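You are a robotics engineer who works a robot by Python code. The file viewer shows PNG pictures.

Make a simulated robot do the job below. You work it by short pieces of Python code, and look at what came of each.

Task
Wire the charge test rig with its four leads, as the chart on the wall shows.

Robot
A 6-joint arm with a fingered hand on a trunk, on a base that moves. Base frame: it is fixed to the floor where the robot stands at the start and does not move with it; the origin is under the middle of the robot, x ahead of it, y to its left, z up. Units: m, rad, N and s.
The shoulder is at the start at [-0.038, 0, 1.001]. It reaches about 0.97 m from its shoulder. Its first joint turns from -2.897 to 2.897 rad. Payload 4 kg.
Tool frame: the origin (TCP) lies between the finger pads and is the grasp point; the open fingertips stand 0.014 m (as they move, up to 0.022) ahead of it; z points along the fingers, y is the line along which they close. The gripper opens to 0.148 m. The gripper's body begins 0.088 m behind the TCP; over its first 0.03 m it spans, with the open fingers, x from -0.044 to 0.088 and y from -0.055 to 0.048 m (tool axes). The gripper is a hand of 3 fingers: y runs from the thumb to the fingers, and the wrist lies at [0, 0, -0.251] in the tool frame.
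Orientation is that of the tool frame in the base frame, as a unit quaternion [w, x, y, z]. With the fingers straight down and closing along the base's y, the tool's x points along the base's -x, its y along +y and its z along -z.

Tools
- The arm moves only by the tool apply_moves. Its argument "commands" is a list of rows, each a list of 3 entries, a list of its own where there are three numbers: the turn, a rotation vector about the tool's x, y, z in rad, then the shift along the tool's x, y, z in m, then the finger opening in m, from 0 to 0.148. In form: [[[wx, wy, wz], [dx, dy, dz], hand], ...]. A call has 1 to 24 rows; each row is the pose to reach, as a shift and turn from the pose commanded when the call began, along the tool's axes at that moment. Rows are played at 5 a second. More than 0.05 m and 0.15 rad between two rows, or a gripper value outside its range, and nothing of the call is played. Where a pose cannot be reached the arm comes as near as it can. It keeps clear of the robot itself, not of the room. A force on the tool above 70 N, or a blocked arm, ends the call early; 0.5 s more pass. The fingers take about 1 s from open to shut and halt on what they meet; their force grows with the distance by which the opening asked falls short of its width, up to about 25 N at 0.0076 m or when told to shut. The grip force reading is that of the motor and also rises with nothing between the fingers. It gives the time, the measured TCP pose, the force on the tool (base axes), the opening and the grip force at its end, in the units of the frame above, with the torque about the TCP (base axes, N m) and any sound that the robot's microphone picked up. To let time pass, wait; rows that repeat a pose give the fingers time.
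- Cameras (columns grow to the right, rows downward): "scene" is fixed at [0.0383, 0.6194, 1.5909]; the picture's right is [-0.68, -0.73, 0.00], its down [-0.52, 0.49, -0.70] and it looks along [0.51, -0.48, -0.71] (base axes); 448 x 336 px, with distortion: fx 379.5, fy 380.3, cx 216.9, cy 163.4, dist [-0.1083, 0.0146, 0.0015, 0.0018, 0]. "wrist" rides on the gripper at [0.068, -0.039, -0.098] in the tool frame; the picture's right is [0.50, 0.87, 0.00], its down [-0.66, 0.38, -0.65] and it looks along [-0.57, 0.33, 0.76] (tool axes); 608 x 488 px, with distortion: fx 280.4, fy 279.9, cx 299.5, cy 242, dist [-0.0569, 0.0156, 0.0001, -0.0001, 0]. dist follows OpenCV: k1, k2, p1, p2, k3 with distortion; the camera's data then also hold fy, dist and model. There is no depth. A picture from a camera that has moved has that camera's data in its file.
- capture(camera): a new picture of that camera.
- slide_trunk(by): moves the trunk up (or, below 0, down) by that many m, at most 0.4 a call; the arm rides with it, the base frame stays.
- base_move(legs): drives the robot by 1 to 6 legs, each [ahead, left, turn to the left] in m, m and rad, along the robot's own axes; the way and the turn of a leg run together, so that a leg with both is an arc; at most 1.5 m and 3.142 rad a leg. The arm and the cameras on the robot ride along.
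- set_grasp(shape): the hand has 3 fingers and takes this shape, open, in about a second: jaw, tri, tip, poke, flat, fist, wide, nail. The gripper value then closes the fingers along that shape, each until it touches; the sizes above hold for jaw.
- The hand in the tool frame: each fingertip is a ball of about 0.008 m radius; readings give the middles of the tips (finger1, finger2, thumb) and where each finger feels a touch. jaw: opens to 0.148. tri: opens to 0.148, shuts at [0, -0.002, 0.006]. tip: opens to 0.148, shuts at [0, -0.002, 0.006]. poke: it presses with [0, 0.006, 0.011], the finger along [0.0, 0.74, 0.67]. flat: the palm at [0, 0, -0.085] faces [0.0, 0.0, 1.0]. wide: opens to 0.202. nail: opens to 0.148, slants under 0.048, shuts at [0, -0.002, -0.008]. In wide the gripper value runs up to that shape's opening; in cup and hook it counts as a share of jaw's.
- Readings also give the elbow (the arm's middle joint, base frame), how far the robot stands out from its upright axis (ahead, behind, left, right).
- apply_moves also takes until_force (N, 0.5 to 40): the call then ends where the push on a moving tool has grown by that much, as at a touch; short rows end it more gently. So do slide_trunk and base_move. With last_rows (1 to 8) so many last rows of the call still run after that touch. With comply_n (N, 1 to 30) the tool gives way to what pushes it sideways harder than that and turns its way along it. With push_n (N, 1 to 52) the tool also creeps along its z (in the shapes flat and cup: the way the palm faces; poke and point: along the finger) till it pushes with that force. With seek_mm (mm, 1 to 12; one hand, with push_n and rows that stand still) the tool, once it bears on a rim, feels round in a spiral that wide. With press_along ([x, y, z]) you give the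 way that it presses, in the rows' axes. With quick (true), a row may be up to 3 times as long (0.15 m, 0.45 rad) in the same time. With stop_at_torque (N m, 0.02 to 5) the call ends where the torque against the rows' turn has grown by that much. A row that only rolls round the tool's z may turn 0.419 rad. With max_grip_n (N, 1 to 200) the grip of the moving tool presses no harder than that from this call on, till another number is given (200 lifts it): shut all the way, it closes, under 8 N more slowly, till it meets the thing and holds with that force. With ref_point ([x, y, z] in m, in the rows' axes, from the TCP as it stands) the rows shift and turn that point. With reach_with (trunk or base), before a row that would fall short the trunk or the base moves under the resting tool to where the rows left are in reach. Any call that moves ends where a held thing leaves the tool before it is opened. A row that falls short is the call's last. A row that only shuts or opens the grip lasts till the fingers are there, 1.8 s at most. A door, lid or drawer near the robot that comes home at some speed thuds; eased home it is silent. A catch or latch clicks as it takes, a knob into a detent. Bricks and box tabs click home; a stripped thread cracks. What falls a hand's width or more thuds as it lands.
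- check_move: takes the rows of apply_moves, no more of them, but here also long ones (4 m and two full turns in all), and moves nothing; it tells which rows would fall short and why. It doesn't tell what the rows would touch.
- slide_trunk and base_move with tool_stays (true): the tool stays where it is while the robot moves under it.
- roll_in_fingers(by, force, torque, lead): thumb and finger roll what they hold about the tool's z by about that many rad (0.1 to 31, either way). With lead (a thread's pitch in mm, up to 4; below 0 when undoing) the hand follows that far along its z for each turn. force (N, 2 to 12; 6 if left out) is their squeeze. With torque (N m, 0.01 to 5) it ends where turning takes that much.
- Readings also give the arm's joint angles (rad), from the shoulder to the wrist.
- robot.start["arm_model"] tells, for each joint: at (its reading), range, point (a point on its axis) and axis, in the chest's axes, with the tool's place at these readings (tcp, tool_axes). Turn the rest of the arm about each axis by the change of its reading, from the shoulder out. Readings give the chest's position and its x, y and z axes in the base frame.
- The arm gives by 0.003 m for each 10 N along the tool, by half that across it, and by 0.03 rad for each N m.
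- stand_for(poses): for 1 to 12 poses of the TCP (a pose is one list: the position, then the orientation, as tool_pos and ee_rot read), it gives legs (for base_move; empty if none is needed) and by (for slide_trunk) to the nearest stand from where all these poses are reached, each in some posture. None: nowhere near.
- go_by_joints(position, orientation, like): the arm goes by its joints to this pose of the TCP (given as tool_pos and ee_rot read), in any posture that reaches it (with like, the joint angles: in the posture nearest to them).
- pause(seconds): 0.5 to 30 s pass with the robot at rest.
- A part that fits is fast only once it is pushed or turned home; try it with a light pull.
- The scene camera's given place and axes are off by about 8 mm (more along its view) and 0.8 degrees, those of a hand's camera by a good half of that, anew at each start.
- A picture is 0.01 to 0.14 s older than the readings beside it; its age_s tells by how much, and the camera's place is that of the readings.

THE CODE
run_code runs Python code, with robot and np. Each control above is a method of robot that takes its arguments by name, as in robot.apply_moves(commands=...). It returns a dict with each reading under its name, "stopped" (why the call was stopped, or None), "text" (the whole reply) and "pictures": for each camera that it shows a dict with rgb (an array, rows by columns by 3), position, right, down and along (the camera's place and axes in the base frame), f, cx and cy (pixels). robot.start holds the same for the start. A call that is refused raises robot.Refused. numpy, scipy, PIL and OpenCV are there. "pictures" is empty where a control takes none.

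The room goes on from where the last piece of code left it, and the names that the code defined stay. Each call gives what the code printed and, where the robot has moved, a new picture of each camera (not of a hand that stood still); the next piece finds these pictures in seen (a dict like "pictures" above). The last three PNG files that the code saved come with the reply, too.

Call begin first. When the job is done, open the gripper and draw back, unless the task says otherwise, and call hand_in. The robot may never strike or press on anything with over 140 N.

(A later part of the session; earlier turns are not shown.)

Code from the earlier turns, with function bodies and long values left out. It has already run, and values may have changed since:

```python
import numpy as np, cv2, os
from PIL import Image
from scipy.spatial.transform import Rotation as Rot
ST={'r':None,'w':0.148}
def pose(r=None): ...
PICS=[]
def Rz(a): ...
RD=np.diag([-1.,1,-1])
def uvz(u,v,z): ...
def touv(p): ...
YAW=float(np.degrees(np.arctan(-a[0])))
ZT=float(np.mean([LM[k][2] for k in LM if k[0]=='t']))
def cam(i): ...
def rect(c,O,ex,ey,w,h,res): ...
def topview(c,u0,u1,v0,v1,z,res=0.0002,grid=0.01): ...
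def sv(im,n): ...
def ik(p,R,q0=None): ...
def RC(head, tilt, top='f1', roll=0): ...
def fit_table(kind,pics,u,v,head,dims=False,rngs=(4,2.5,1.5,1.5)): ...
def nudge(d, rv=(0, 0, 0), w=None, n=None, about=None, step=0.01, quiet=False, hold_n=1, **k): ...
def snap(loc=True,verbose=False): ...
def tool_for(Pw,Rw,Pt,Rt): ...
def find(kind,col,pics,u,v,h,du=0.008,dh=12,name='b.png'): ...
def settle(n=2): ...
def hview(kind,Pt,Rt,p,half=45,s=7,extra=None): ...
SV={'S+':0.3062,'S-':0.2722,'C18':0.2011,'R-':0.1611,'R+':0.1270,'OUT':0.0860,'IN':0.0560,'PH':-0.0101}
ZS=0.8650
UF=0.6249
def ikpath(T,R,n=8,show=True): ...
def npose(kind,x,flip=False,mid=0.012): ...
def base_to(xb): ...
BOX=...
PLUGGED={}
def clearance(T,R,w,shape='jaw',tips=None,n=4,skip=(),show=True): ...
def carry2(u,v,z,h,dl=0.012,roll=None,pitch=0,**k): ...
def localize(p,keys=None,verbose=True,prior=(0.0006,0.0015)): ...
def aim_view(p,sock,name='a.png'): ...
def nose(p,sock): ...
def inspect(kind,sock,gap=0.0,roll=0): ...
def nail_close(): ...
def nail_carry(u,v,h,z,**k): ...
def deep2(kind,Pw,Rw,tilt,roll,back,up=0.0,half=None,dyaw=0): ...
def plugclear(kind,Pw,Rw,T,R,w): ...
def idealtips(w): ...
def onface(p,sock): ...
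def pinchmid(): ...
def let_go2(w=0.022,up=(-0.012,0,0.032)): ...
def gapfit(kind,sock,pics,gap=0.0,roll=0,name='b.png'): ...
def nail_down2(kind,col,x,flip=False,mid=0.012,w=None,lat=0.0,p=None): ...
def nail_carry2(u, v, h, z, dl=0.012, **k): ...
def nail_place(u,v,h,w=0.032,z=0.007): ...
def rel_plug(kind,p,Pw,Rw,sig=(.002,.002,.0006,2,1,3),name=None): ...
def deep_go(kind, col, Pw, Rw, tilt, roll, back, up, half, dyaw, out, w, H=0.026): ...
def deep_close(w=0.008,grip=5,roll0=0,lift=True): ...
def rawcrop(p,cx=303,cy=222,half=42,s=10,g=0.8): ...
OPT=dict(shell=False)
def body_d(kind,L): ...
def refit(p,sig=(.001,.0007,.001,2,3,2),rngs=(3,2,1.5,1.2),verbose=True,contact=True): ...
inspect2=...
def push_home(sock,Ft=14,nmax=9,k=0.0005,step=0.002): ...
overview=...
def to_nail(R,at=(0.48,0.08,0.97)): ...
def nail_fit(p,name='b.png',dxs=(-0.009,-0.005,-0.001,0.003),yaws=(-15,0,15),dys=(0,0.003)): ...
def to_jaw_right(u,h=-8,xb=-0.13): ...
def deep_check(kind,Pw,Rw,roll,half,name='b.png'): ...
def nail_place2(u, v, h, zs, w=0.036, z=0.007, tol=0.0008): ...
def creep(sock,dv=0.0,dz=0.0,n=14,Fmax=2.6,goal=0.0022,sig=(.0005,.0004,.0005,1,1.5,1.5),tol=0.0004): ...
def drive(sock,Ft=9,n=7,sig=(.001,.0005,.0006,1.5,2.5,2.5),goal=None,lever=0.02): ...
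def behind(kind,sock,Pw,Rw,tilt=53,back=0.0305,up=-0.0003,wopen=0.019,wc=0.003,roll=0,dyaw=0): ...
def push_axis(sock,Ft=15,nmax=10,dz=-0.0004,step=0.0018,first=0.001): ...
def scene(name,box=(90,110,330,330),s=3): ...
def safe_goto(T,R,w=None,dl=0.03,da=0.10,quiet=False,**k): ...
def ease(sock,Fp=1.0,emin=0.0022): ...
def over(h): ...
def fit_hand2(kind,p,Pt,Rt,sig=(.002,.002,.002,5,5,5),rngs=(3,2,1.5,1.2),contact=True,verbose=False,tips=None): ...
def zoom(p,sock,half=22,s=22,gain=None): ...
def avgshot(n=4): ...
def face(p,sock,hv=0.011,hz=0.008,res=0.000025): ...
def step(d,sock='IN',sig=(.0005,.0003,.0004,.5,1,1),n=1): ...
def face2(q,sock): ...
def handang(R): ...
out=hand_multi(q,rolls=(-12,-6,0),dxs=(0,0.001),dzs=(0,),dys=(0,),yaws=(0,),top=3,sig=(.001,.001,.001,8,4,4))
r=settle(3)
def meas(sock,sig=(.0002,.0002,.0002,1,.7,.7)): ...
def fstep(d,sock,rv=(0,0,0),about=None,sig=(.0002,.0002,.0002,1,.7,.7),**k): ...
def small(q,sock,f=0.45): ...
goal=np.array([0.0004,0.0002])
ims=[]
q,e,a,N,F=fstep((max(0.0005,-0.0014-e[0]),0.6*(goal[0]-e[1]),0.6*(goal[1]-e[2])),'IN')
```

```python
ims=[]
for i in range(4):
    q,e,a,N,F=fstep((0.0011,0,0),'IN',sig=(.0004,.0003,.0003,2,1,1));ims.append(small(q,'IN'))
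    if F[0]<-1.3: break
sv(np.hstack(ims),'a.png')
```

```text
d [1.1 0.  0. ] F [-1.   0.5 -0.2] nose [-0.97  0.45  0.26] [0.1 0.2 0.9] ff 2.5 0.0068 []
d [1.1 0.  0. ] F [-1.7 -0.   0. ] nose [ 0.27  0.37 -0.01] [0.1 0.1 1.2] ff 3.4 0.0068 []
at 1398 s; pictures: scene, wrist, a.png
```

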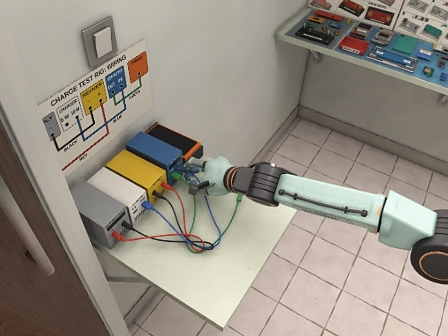

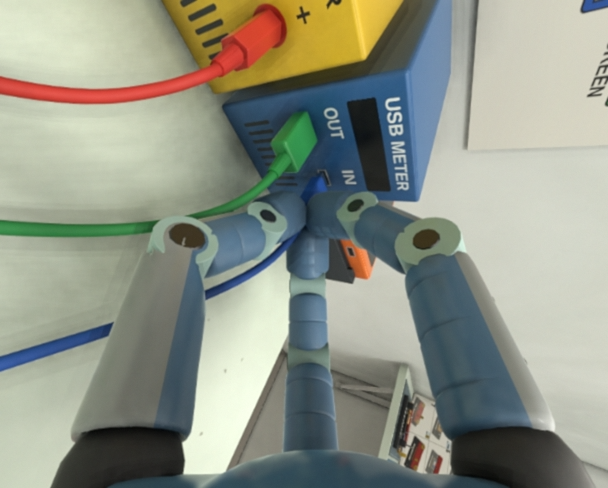

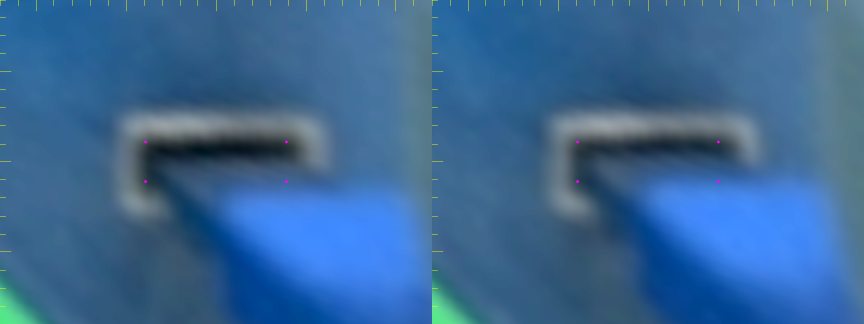

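```python
ims=[]
for i in range(4):
    q,e,a,N,F=fstep((0.0011,0,0),'IN',sig=(.0008,.0003,.0003,2,1,1));ims.append(small(q,'IN'));print('    tips',np.round((np.array(q['tips'])-ST['Pt'])@ST['Rt']*1000,1).tolist(),ST['r'].get('touch'))
    if F[0]<-4.5: break
sv(np.hstack(ims),'a.png');sv(np.ascontiguousarray(hview('C',ST['Pt'],ST['Rt'],q)),'b.png')
```

```text
d [1.1 0.  0. ] F [-3.7  0.3  0.3] nose [0.9  0.31 0.14] [0.5 0.7 1.9] ff 2.9 0.0068 []
    tips [[-24.8, 3.7, 12.6], [-31.2, -7.2, 4.3], [-30.0, 9.0, -0.5]] [None, [-0.0043, 0.0028, 0.0108], [0.0019, -0.0058, 0.0093]]
d [1.1 0.  0. ] F [-4.7 -0.1 -0.2] nose [ 1.66  0.21 -0.31] [-0.2  0.   2.2] ff 3.3 0.0069 []
    tips [[-24.7, 3.9, 12.4], [-31.2, -7.2, 4.3], [-30.2, 9.1, -0.6]] [None, [-0.0041, 0.0029, 0.0097], [0.0016, -0.006, 0.0102]]
at 1400 s; pictures: scene, wrist, a.png, b.png
```

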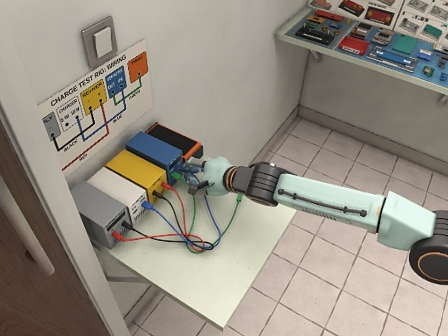

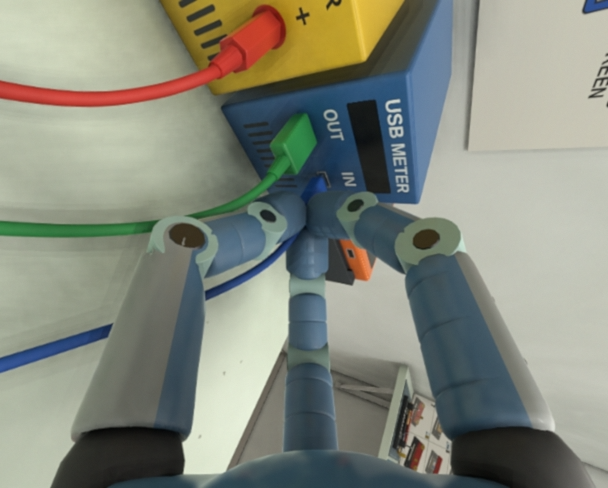

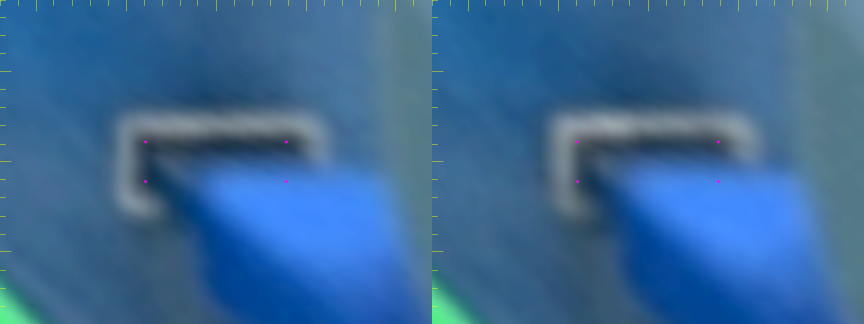

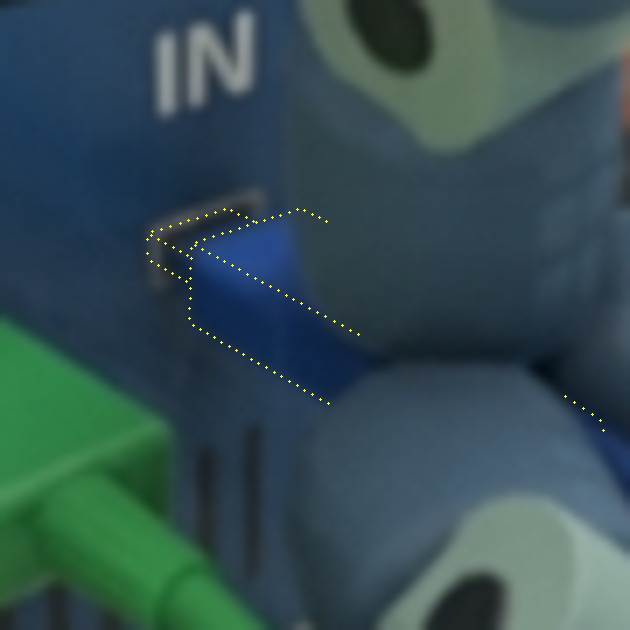

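```python
ims=[]
for i in range(4):
    q,e,a,N,F=fstep((0.0012,0,0.0001),'IN',sig=(.0008,.0003,.0003,2,1,1));ims.append(small(q,'IN'));L=(np.array(q['tips'])-ST['Pt'])@ST['Rt']*1000;print('    tips',np.round(L,1).tolist(),ST['r'].get('touch'))
    if F[0]<-9.5 or L[2,1]-L[1,1]>18.5 or 'hear' in ST['r']['text']: break
sv(np.hstack(ims),'a.png');sv(np.ascontiguousarray(hview('C',ST['Pt'],ST['Rt'],q)),'b.png')
```

```text
d [1.2 0.  0.1] F [-6.  -0.1  0.1] nose [ 1.79  0.3  -0.18] [-0.5  0.   2.6] ff 2.4 0.0073 []
    tips [[-24.5, 3.9, 12.4], [-30.9, -7.2, 4.4], [-29.9, 9.0, -0.6]] [None, [-0.0052, 0.0028, 0.0105], [0.0023, -0.0064, 0.01]]
d [1.2 0.  0.1] F [-8.3  0.1  0. ] nose [ 2.61  0.23 -0.06] [-0.3  0.5  2.4] ff 2.9 0.0072 []
    tips [[-24.1, 3.9, 12.6], [-30.5, -7.2, 4.4], [-29.4, 9.0, -0.5]] [None, [-0.0058, 0.003, 0.0096], [0.0024, -0.0081, 0.01]]
d [1.2 0.  0.1] F [-9.3  0.6  0.9] nose [ 3.12 -0.   -0.25] [-0.5  0.3  3. ] ff 3.1 0.0074 []
    tips [[-23.9, 4.0, 12.5], [-30.3, -7.2, 4.5], [-28.8, 8.8, 0.2]] [None, [-0.0052, 0.0031, 0.0099], [0.0018, -0.0073, 0.0097]]
d [1.2 0.  0.1] F [-10.2  -0.1   0.2] nose [2.51 0.99 0.79] [0.  1.5 3.5] ff 2.6 0.0075 []
    tips [[-22.8, 4.0, 12.9], [-29.1, -7.2, 4.8], [-27.4, 9.0, -1.1]] [None, [-0.0052, 0.0033, 0.0106], [0.0014, -0.0073, 0.0104]]
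at 1407 s; pictures: scene, wrist, a.png, b.png
```

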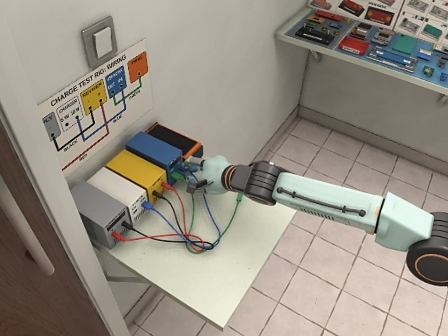

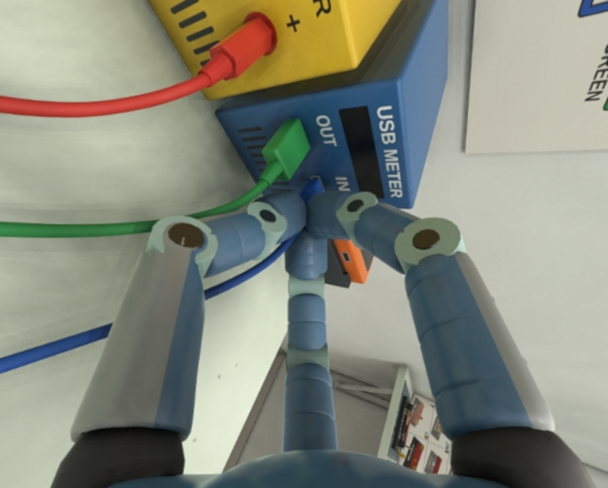

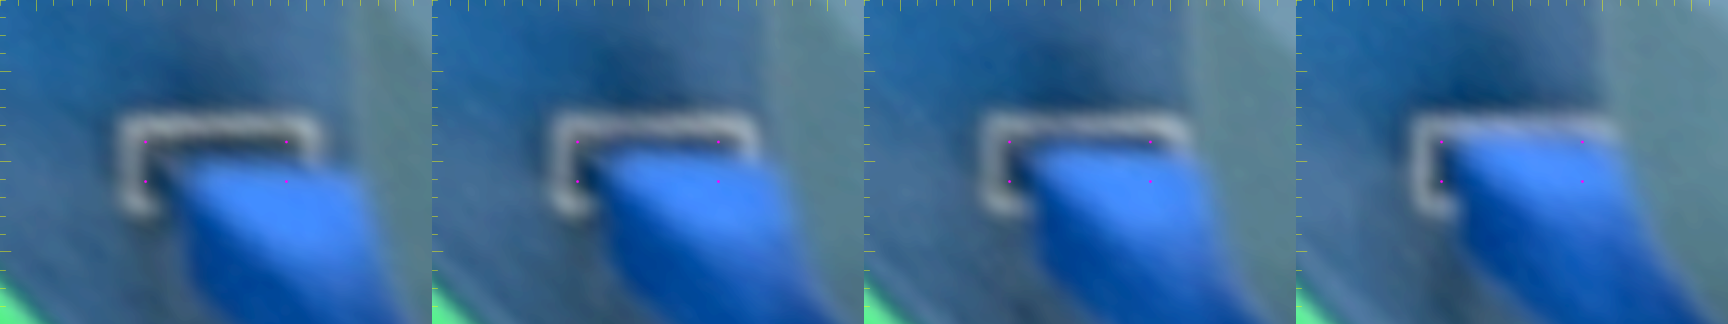

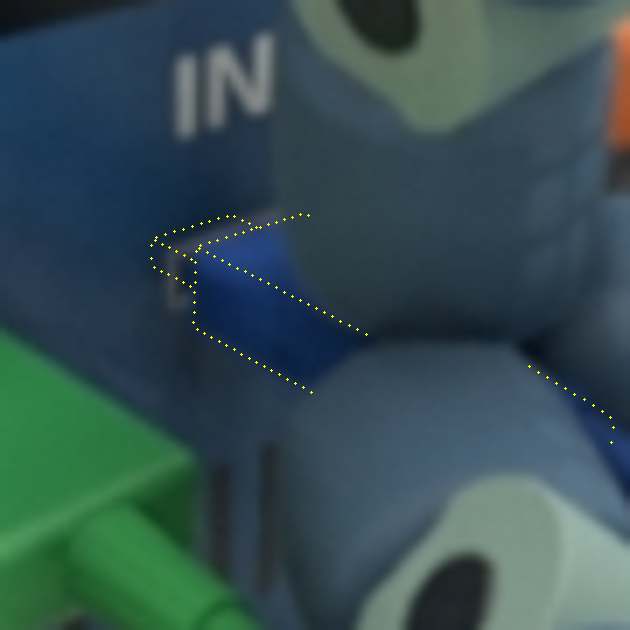

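```python
ims=[];heard=False
for i in range(5):
    q,e,a,N,F=fstep((0.0012,0,0),'IN',sig=(.0008,.0003,.0003,2,1,1));ims.append(small(q,'IN',0.38));L=(np.array(q['tips'])-ST['Pt'])@ST['Rt']*1000;print('    tips',np.round(L,1).tolist(),ST['r'].get('touch'))
    if heard and F[0]<-11: break
    heard|='hear' in ST['r']['text']
    if F[0]<-14.5 or L[2,1]-L[1,1]>19: break
sv(np.hstack(ims),'a.png');sv(np.ascontiguousarray(hview('C',ST['Pt'],ST['Rt'],q)),'b.png')
```

```text
d [1.2 0.  0. ] F [-11.7   0.1  -0. ] nose [2.55 1.07 0.91] [0.2 2.  4.8] ff 3.3 0.0075 []
    tips [[-22.6, 4.3, 12.9], [-28.9, -7.1, 5.1], [-27.1, 8.9, -1.2]] [None, [-0.0056, 0.0019, 0.0106], [0.001, -0.0069, 0.0102]]
d [1.2 0.  0. ] F [-9.  -0.1  0.1] nose [5.72 0.52 0.18] [-0.2  1.1  5.3] ff 3.0 0.0075 ['heard: snap']
    tips [[-23.2, 4.5, 12.7], [-29.5, -7.0, 5.1], [-27.9, 9.0, -1.4]] [None, [-0.0047, 0.0034, 0.01], [0.002, -0.0075, 0.0095]]
d [1.2 0.  0. ] F [-11.9  -0.1   0.4] nose [5.6  0.67 0.43] [-0.1  1.5  5. ] ff 2.8 0.0077 []
    tips [[-22.9, 4.4, 12.8], [-29.7, -6.8, 4.0], [-27.5, 9.0, -1.3]] [None, [-0.0048, 0.0029, 0.0099], [0.0012, -0.0075, 0.0099]]
at 1410 s; pictures: scene, wrist, a.png, b.png
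```

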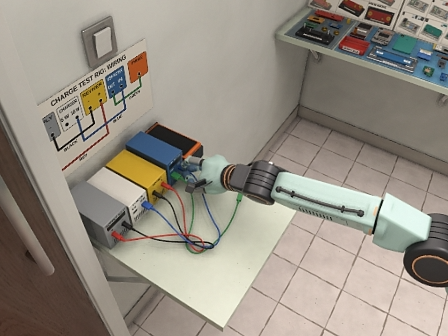

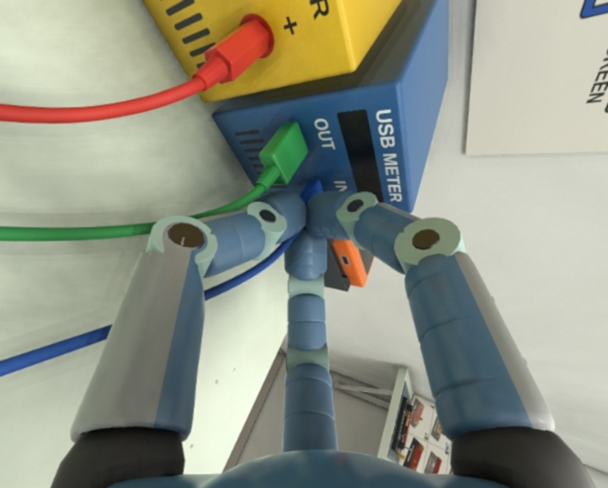

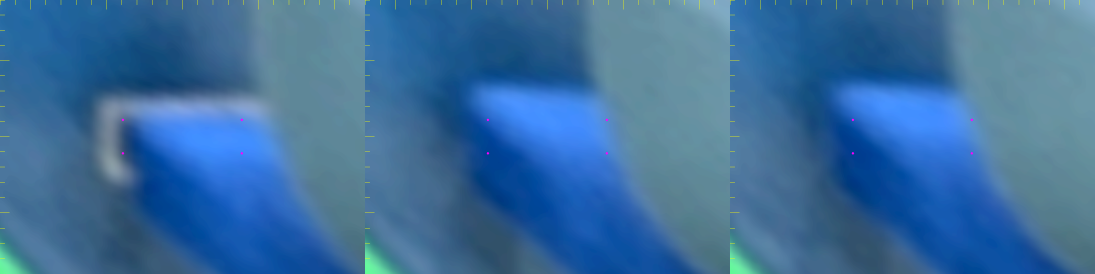

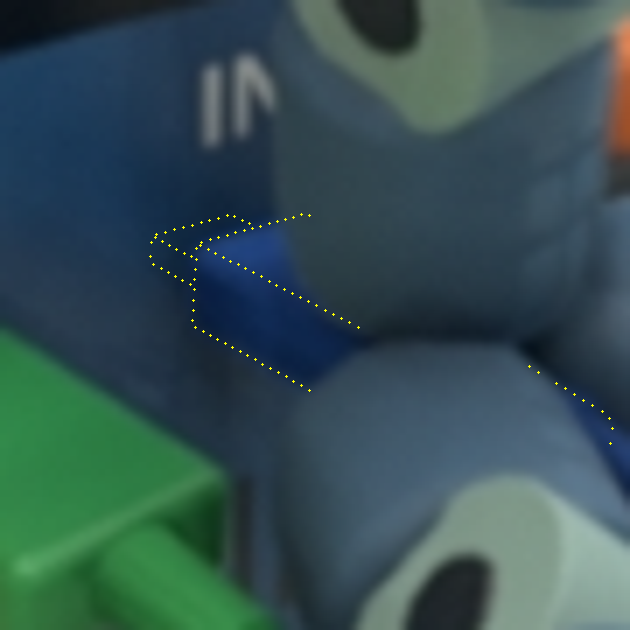

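```python
r=nudge((-0.005,0,0),n=4,hold_n=2,quiet=True);print(np.round(touv(r['mean force']),1))
r=nudge((-0.0015,0,0),w=0.015,n=1,hold_n=4,max_grip_n=200,quiet=True);print(np.round(touv(r['mean force']),1),r['gripper_width'])
r=nudge((-0.008,-0.001,0.020),n=6,hold_n=1,quiet=True);print(np.round(touv(r['wrist_force']),1))
r=nudge((-0.020,0,0.020),hold_n=1,quiet=True)
PLUGGED['IN']='C';OPT['C']=None
print(r['joint angles'])
safe_goto(uvz(0.55,0.056,0.915),RC(0,50,'f1'),0.05,quiet=True);print(ST['r']['joint angles'])
```

```text
[-1.2 -0.3 -0.1]
[ 0.4 -0.3  0.2] 0.0145
[-0.8 -0.   0.2]
[-0.279, 0.649, 0.0, 0.906, -0.646, 0.309, 1.445]
[-0.232, 0.731, 0.0, 0.607, -0.047, 0.691, 1.033]
at 1417 s; pictures: scene, wrist
```

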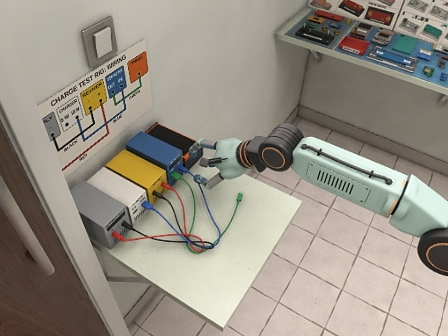

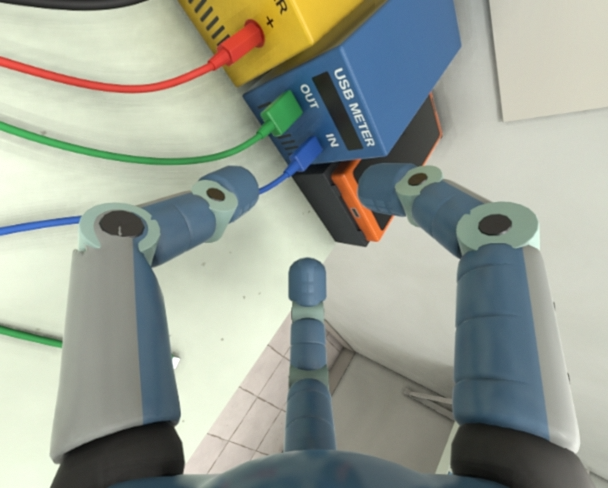

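```python
base_to(-0.24);safe_goto(uvz(0.55,0.056,0.915),RC(0,40,'f1'),0.07,quiet=True);base_to(-0.15);print(ST['r']['joint angles'])
OPT['shell']=False
g=inspect2('C','IN',0.0004,0)
```

```text
base [-0.2377, -0.0, 0.004] None
base [-0.1472, -0.0015, 0.007] None
[-0.309, 0.243, 0.0, 1.4, -0.182, 0.571, 1.204]
fit n 244 rms 0.34 x [-0.0002  0.0005 -0.0002  0.9753 -0.3155 -0.8396] sd [0.0001 0.     0.0001 0.9001 0.19   0.1563]
front [0.6243 0.0564 0.8649] head/pitch/roll [-0.8 -0.3  1. ]
gap mm 0.62
at 1427 s; pictures: scene, wrist, b.png, a.png
```

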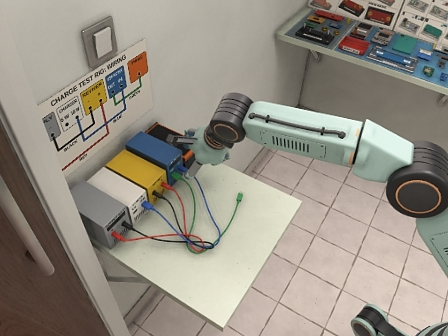

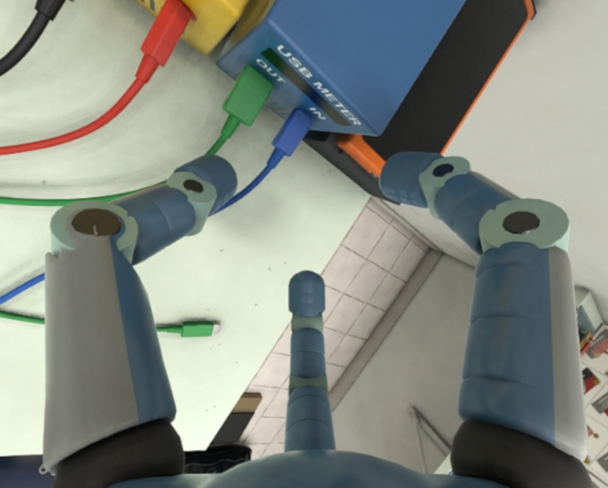

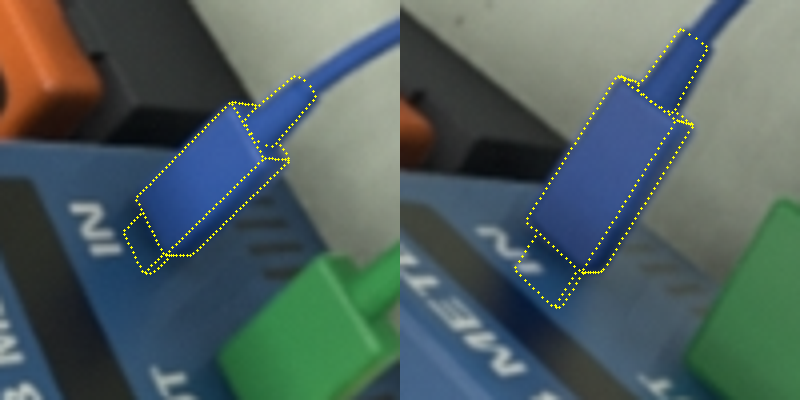

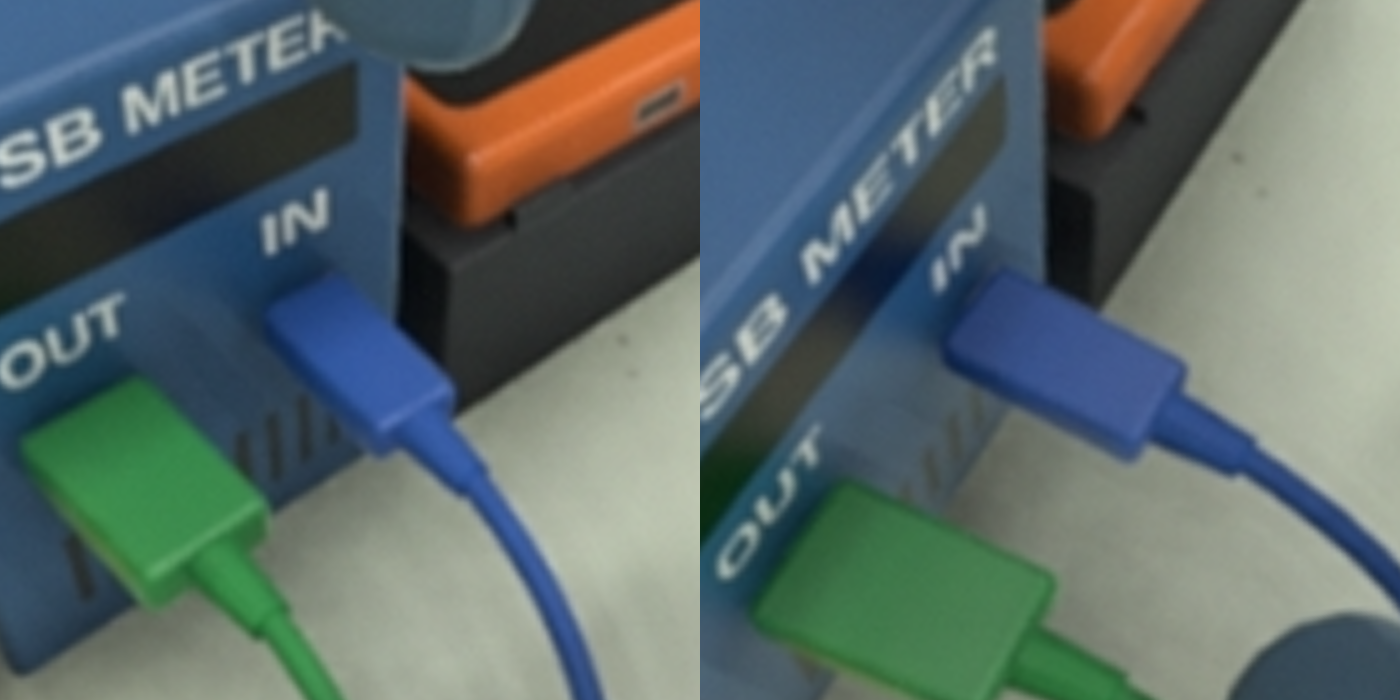

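```python
print(BOX)
pin=PICS[-2:]
r=nudge((-0.05,0,0.03),hold_n=0,quiet=True);base_to(-0.075)
pa=overview('c.png',0.50,0.06)
```

```text
{'table': ((0.3, 0.79), (-0.0555, 0.3335), (0.8000853516166571, 0.8200853516166571)), 'supply': ((0.6249, 0.77), (0.252, 0.325), (0.8200853516166571, 0.91)), 'charger': ((0.6249, 0.77), (0.185, 0.247), (0.8200853516166571, 0.897)), 'reviver': ((0.6249, 0.77), (0.108, 0.18), (0.8200853516166571, 0.897)), 'meter': ((0.6249, 0.77), (0.039, 0.103), (0.8200853516166571, 0.911)), 'phone': ((0.6249, 0.77), (-0.046, 0.027), (0.8200853516166571, 0.876)), 'dock': ((0.62, 0.78), (-0.053, 0.033), (0.8200853516166571, 0.86)), 'door': ((0.665, 1.0), (0.365, 1.0), (0, 2)), 'handle': ((0.605, 0.68), (0.44, 0.49), (0.92, 1.3)), 'wall': ((0.785, 1), (-1, 1), (0, 2))}
base [-0.0735, 0.0016, 0.007] None
loc face 11 specks 3 median px 0.13 dx [-0.1  0.2 -0.5 -0.3 -0.7  0.6]
at 1433 s; pictures: scene, wrist, c.png
```

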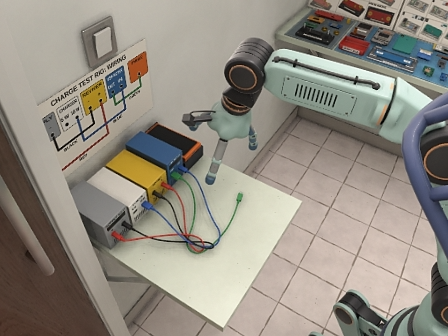

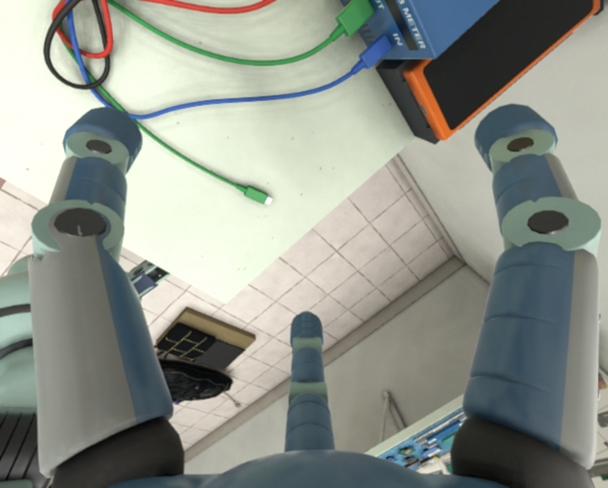

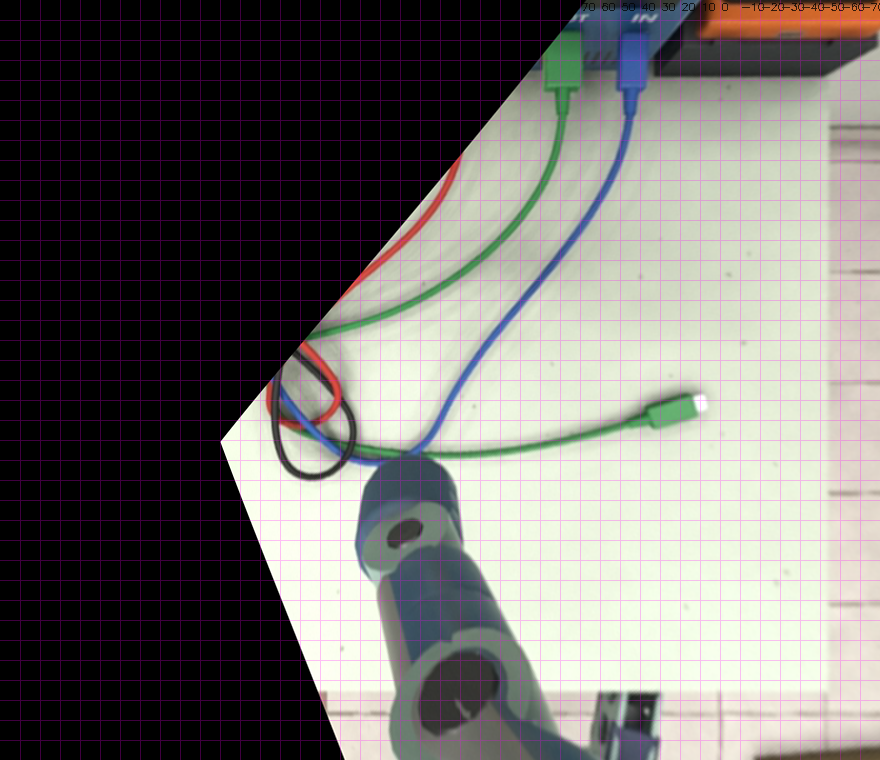

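```python
x=find('C','g',[pa]+pin[1:],0.4586,0.0145,-73,du=0.004,dh=6,name=None);print(x)
T,R,w=npose('C',x,False,0.0118);print(touv(T),w)
to_nail(R,at=(0.47,0.04,0.96))
safe_goto(T+[0,0,0.06],R,0.04,quiet=True);settle(3);p=snap(verbose=True)
x,im=fit_table('C',[p,pa],*x,rngs=(3,2,1.5));sv(im,'b.png');print(x,ST['r']['joint angles'])
print(robot.start.get('stands out'))
```

```text
fit n 245 rms 0.24 x [  0.4581   0.014  -73.1159] sd [0.0001 0.0001 0.2641]
[  0.4581   0.014  -73.1159]
[0.4589 0.0265 0.8201] 0.03013333333333333
t 1440.2 uvz [0.4724 0.0397 0.9612] F [-0.2  0.9 -0.1] w 0.0383 ff 0.0 {} 
[-0.325, 0.257, 0.0, 1.075, -0.079, 1.571, -0.211]
loc face 2 specks 5 median px 0.12 dx [-0.7 -0.1 -0.8 -0.7  1.2  0.4]
fit n 245 rms 0.27 x [  0.4584   0.0142 -73.1333] sd [0.0001 0.0001 0.1966]
[  0.4584   0.0142 -73.1333] [-0.284, 0.223, 0.0, 1.361, -0.068, 1.325, -0.232]
[0.409, 0.316, 0.344, 0.26]
at 1442 s; pictures: scene, wrist, b.png
```

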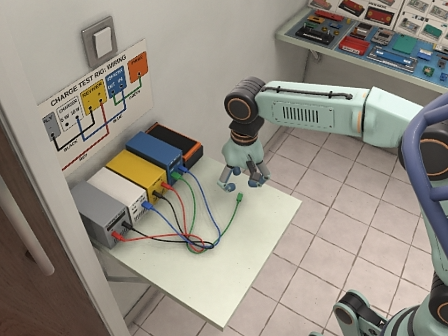

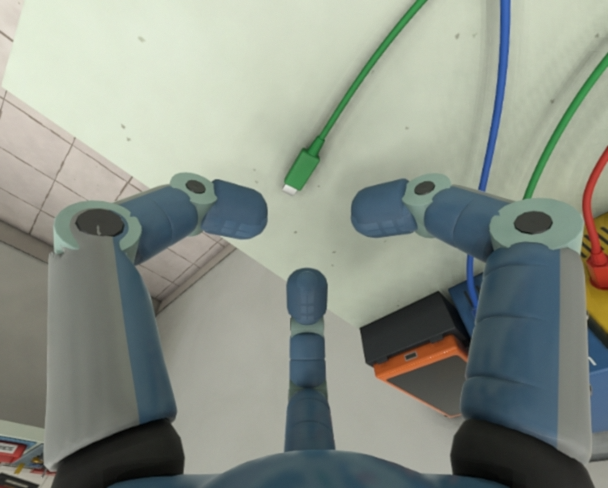

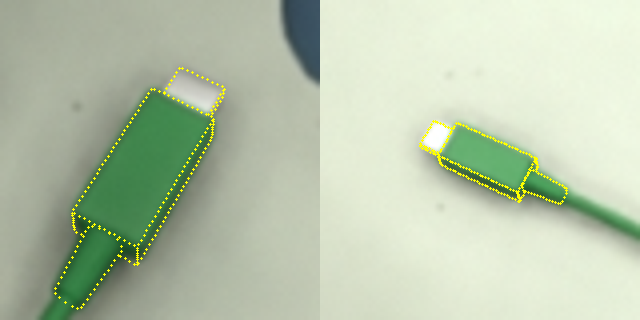

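```python
p=nail_down2('C','g',x,False,0.0118,p=p)
sv(np.array(Image.fromarray(p['rgb'][::-1,::-1]).crop((215,175,385,345)).resize((680,680),Image.BICUBIC)),'a.png')
x2,im=fit_table('C',[p],*x,rngs=(3,2,1.5));print(x2)
```

```text
corr mm [  1.1   0.6 -35.4] deg [-0.  -0.2  0.2]
corr mm [ 1.7 -0.5 -4.1] deg [-0.1 -0.2  0.2]
t 1450.3 uvz [0.4594 0.0273 0.8198] F [ 0.3 -0.5  0.6] w 0.0298 ff 0.1 {'touch': [[0.0183, 0.0069, -0.0007], None, None], 'stopped in row 23': "the force on the tool changed by as much as was asked; the commanded pose now lies on the row's line, as far along as the tool got"} STOP:stopped in row 23: the force on the tool changed by as much as was asked; the commanded pose now lies on the row's line, as far along as the tool got
   tips z-ZT [7.2 8.3 7.8] f1-f2 gap 39.7 tool [[20.3, 12.1, -7.7], [-19.4, 11.6, -8.6], [-0.1, -23.8, -8.2]]
tcp true [ 0.8  0.  -0.7]
fit n 120 rms 0.31 x [  0.4584   0.0142 -73.5195] sd [0.0001 0.0001 0.2092]
[  0.4584   0.0142 -73.5195]
at 1451 s; pictures: scene, wrist, a.png
```

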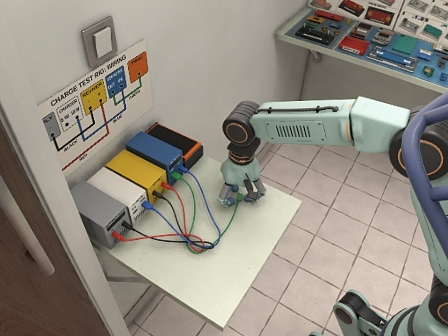

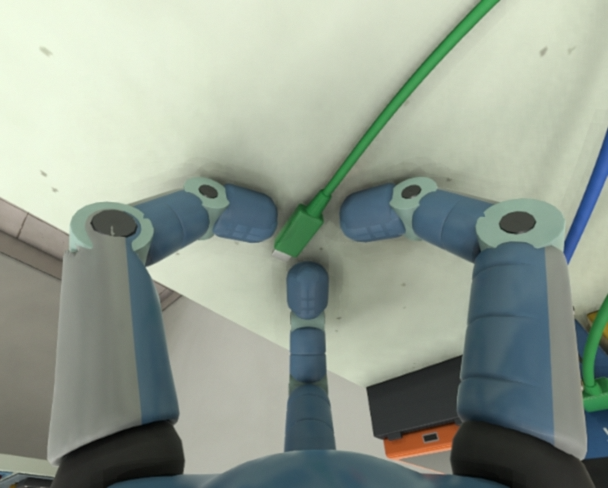

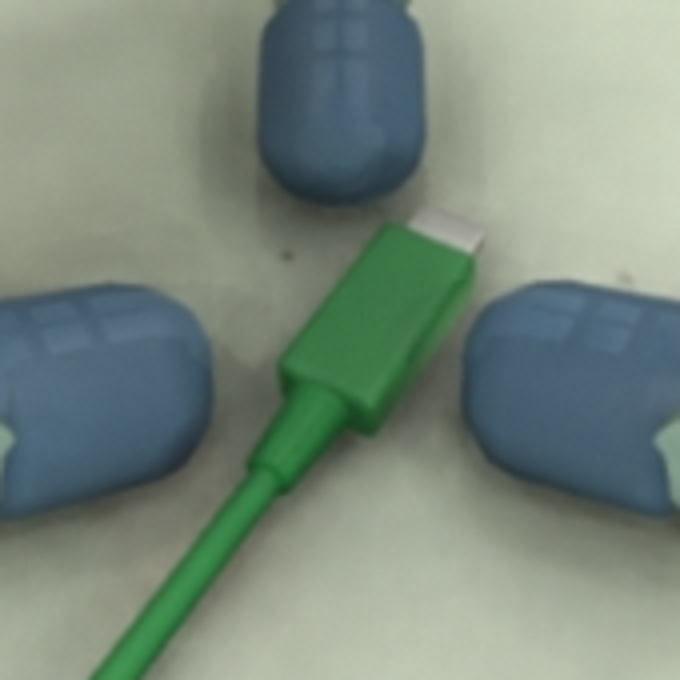

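```python
OPT['shell']=True;OPT['C']=None
p=nail_close();nail_fit(p)
```

```text
t 1452.9 uvz [0.4587 0.0276 0.8183] F [-0.  -0.   2.7] w 0.0174 ff 5.0 {'touch': [[0.0111, 0.0037, -0.0054], [-0.0108, 0.001, -0.0059], [-0.0004, -0.012, -0.0072]]} 
t 1454.0 uvz [0.461  0.0268 0.8282] F [-0.1  0.2 -0.1] w 0.0172 ff 3.3 {'touch': [[0.01, 0.0026, -0.0064], [-0.013, -0.0005, -0.0049], [-0.0003, -0.0114, -0.0072]]} 
   tips z-ZT [17.2 17.3 17. ] f1-f2 gap 26.7 tool [[13.5, 7.2, -9.2], [-13.2, 7.7, -9.1], [0.0, -16.9, -8.9]]
scores [0.54, 0.53, 0.52, 0.5, 0.43]
plug front uvz [0.4595 0.0132 0.8316] head/pitch(down+)/roll [-75.9   0.7  -4. ] 
 tips in plug frame mm [[-27.2, 10.7, 5.3], [-0.6, 12.6, 5.8], [-12.4, -12.6, 3.6]]
at 1454 s; pictures: scene, wrist, a.png, b.png
```

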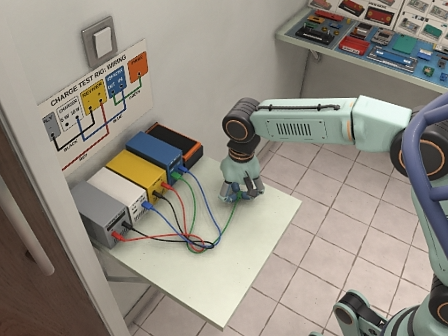

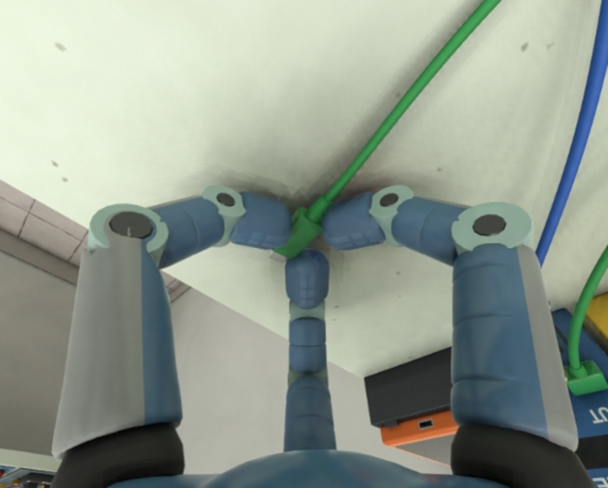

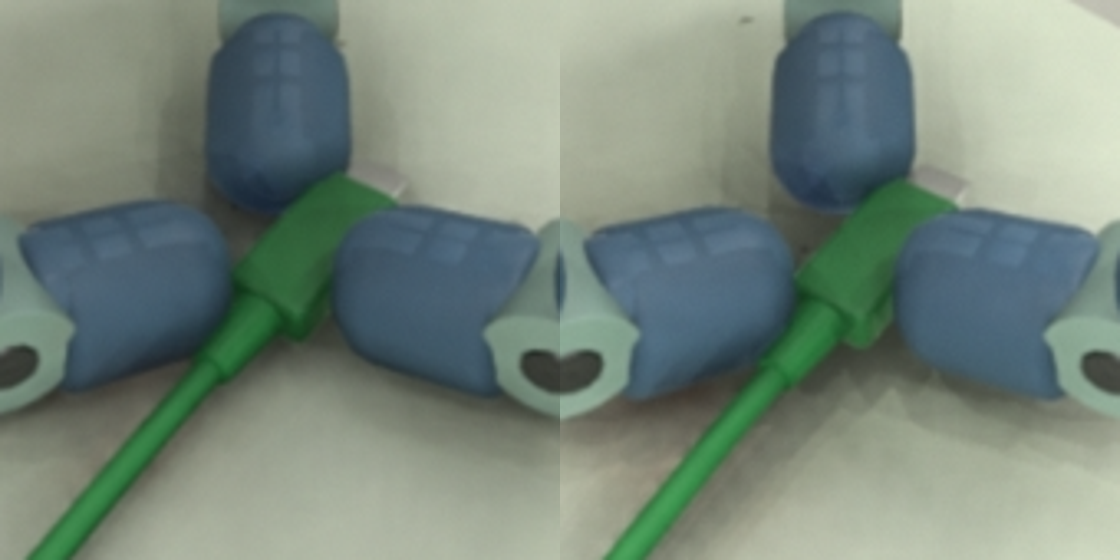

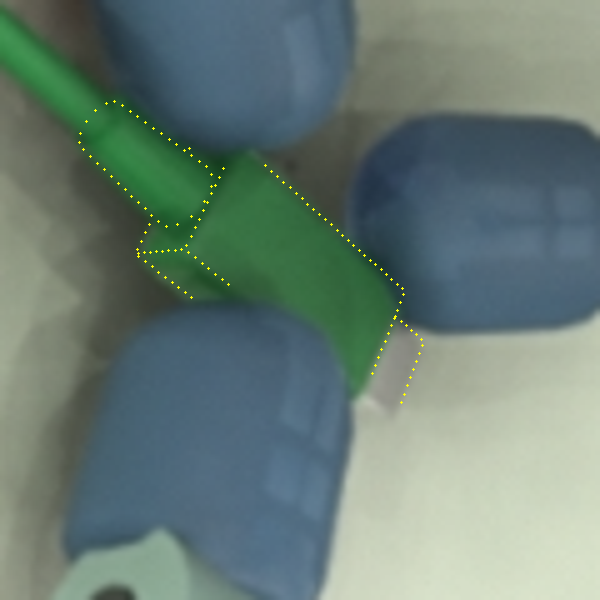

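```python
r=nail_carry2(0.505,0.0,-55,0.014,quiet=True);print(r['gripper_width'],r['finger_force'],np.round(touv(r['wrist_force']),1),r['joint angles'])
base_to(-0.02)
r=nail_carry2(0.555,-0.012,-35,0.018,quiet=True);r=settle(3);print(r['gripper_width'],r['finger_force'],np.round(touv(r['mean force']),1),r['joint angles'])
p=snap(verbose=True);im=refit(p,sig=(.002,.001,.001,4,4,5),contact=False);sv(np.ascontiguousarray(hview('C',ST['Pt'],ST['Rt'],p,half=60,s=5)),'b.png')
```

```text
clear [('dock', 'f2prox', 59.5), ('tailIN', 'f2prox', 59.9)]
0.0172 3.0 [ 0.2 -0.4  0.1] [-0.25, 0.363, 0.0, 1.265, -0.061, 1.274, -0.644]
base [-0.0202, 0.0039, 0.018] None
clear [('phone', 'f2prox', 13.4), ('phone', 'f2mid', 15.4)]
0.0172 3.3 [ 0.2  0.2 -0.1] [-0.248, 0.344, 0.0, 1.281, -0.066, 1.278, -0.988]
loc face 2 specks 1 median px 0.14 dx [-0.5 -1.4  0.5 -1.  -1.3  1. ]
fit2 n 116 score 0.59 x [-0.6 -0.5  0.6] [-0.1  0.7 -1.5] sd [0.4  0.32 0.57] [2.3 0.8 0.4] tip d [5.6 8.2 6.7]
plug front uvz [ 0.5532 -0.0144  0.8432] head/pitch(down+)/roll [-36.6   1.3  -4.3] 
 tips in plug frame mm [[-26.9, 10.9, 4.5], [-0.4, 13.5, 5.4], [-11.5, -12.0, 3.0]]
at 1460 s; pictures: scene, wrist, b.png
```

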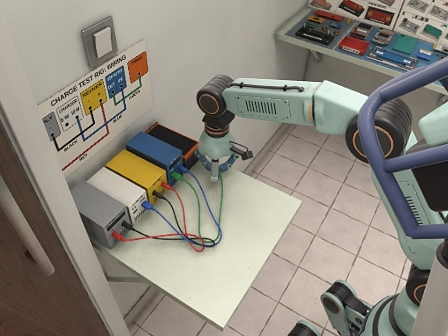

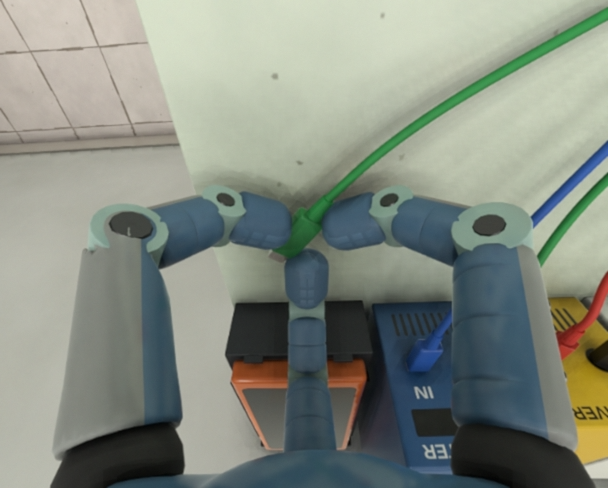

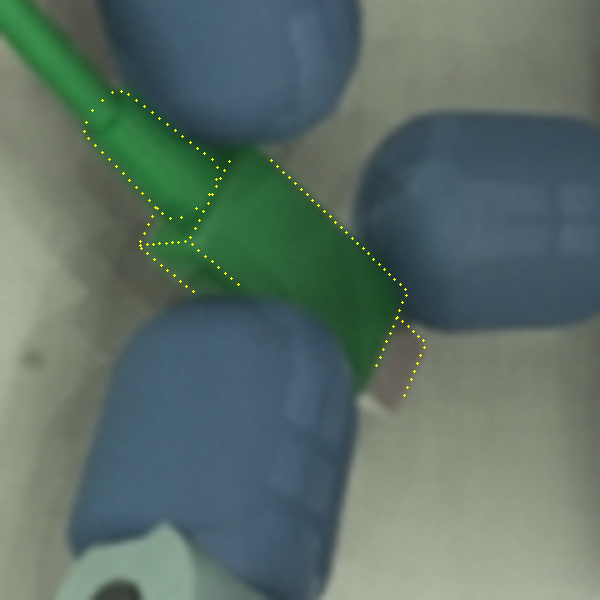

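```python
def nail_tr(u,v,h,z):
    g=ST['g'];Rt=ST['Rt'];R0=Rz(YAW+(180 if g['flip'] else 0))@RD;a=touv(R0@Rt[:,0]);dh=np.degrees(np.arctan2(a[1],a[0]))
    R=Rz(h-dh)@R0;T=uvz(u,v,0)-R@ST['Pt'];T[2]=ZT-0.0005+z;return T,R
q0=np.array(ST['r']['joint angles'])
for v in(-0.012,-0.020,-0.026):
    T,R=nail_tr(0.6495,v,-3,0.056);print(v,end=' ');clearance(T,R,0.032,'nail',skip=('table','phone'),n=3)
for db in (0,0.04,0.06,0.08): print(db,np.round(ik(T-[db,0,0],R,q0)[0],2))
print(ST['r']['text'].split('elbow')[1])
sv(np.hstack([np.array(Image.fromarray(x['rgb']).resize((912,732))) for x in (pa,)]),'a.png')
im=rect(cam(p),uvz(UF,0.04,0.89),uvz(0,-1,0),uvz(0,0,-1),0.10,0.07,0.0001);sv(im,'b.png')
im=topview(cam(pa),0.60,0.70,-0.06,0.04,0.876,res=0.000125);sv(im,'c.png')
```

```text
-0.012 clear [('meter', 'f2prox', 2.4), ('meter', 'f2mid', 4.4), ('meter', 'f2dist', 13.8)]
-0.02 clear [('meter', 'f2prox', 9.7), ('meter', 'f2mid', 11.7), ('dock', 'f2dist', 15.4)]
-0.026 clear [('dock', 'f2dist', 15.4), ('dock', 'thdist', 15.4), ('meter', 'f2prox', 15.5)]
0 [-0.22  0.77  0.    0.37 -0.05  1.75 -1.63]
0.04 [-0.23  0.52  0.    0.87 -0.06  1.52 -1.6 ]
0.06 [-0.24  0.44  0.    1.01 -0.06  1.46 -1.59]
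0.08 [-0.25  0.37  0.    1.13 -0.06  1.41 -1.58]
: [0.2015, 0.0446, 1.1513]
joints allow a turn about the tool's z of: [4.014, -1.92]
trunk travel left (down, up): [-0.014, 0.302]
robot x, y, heading: [-0.02, 0.0039, 0.018]
stands out: [0.622, 0.309, 0.344, 0.26]
chest position: [-0.0635, -0.0001, 0.8681]
chest axes: [[0.9699, 0.0092, -0.2432], [-0.0095, 1.0, 0.0], [0.2432, 0.0023, 0.97]]
at 1460 s; pictures: a.png, b.png, c.png
```

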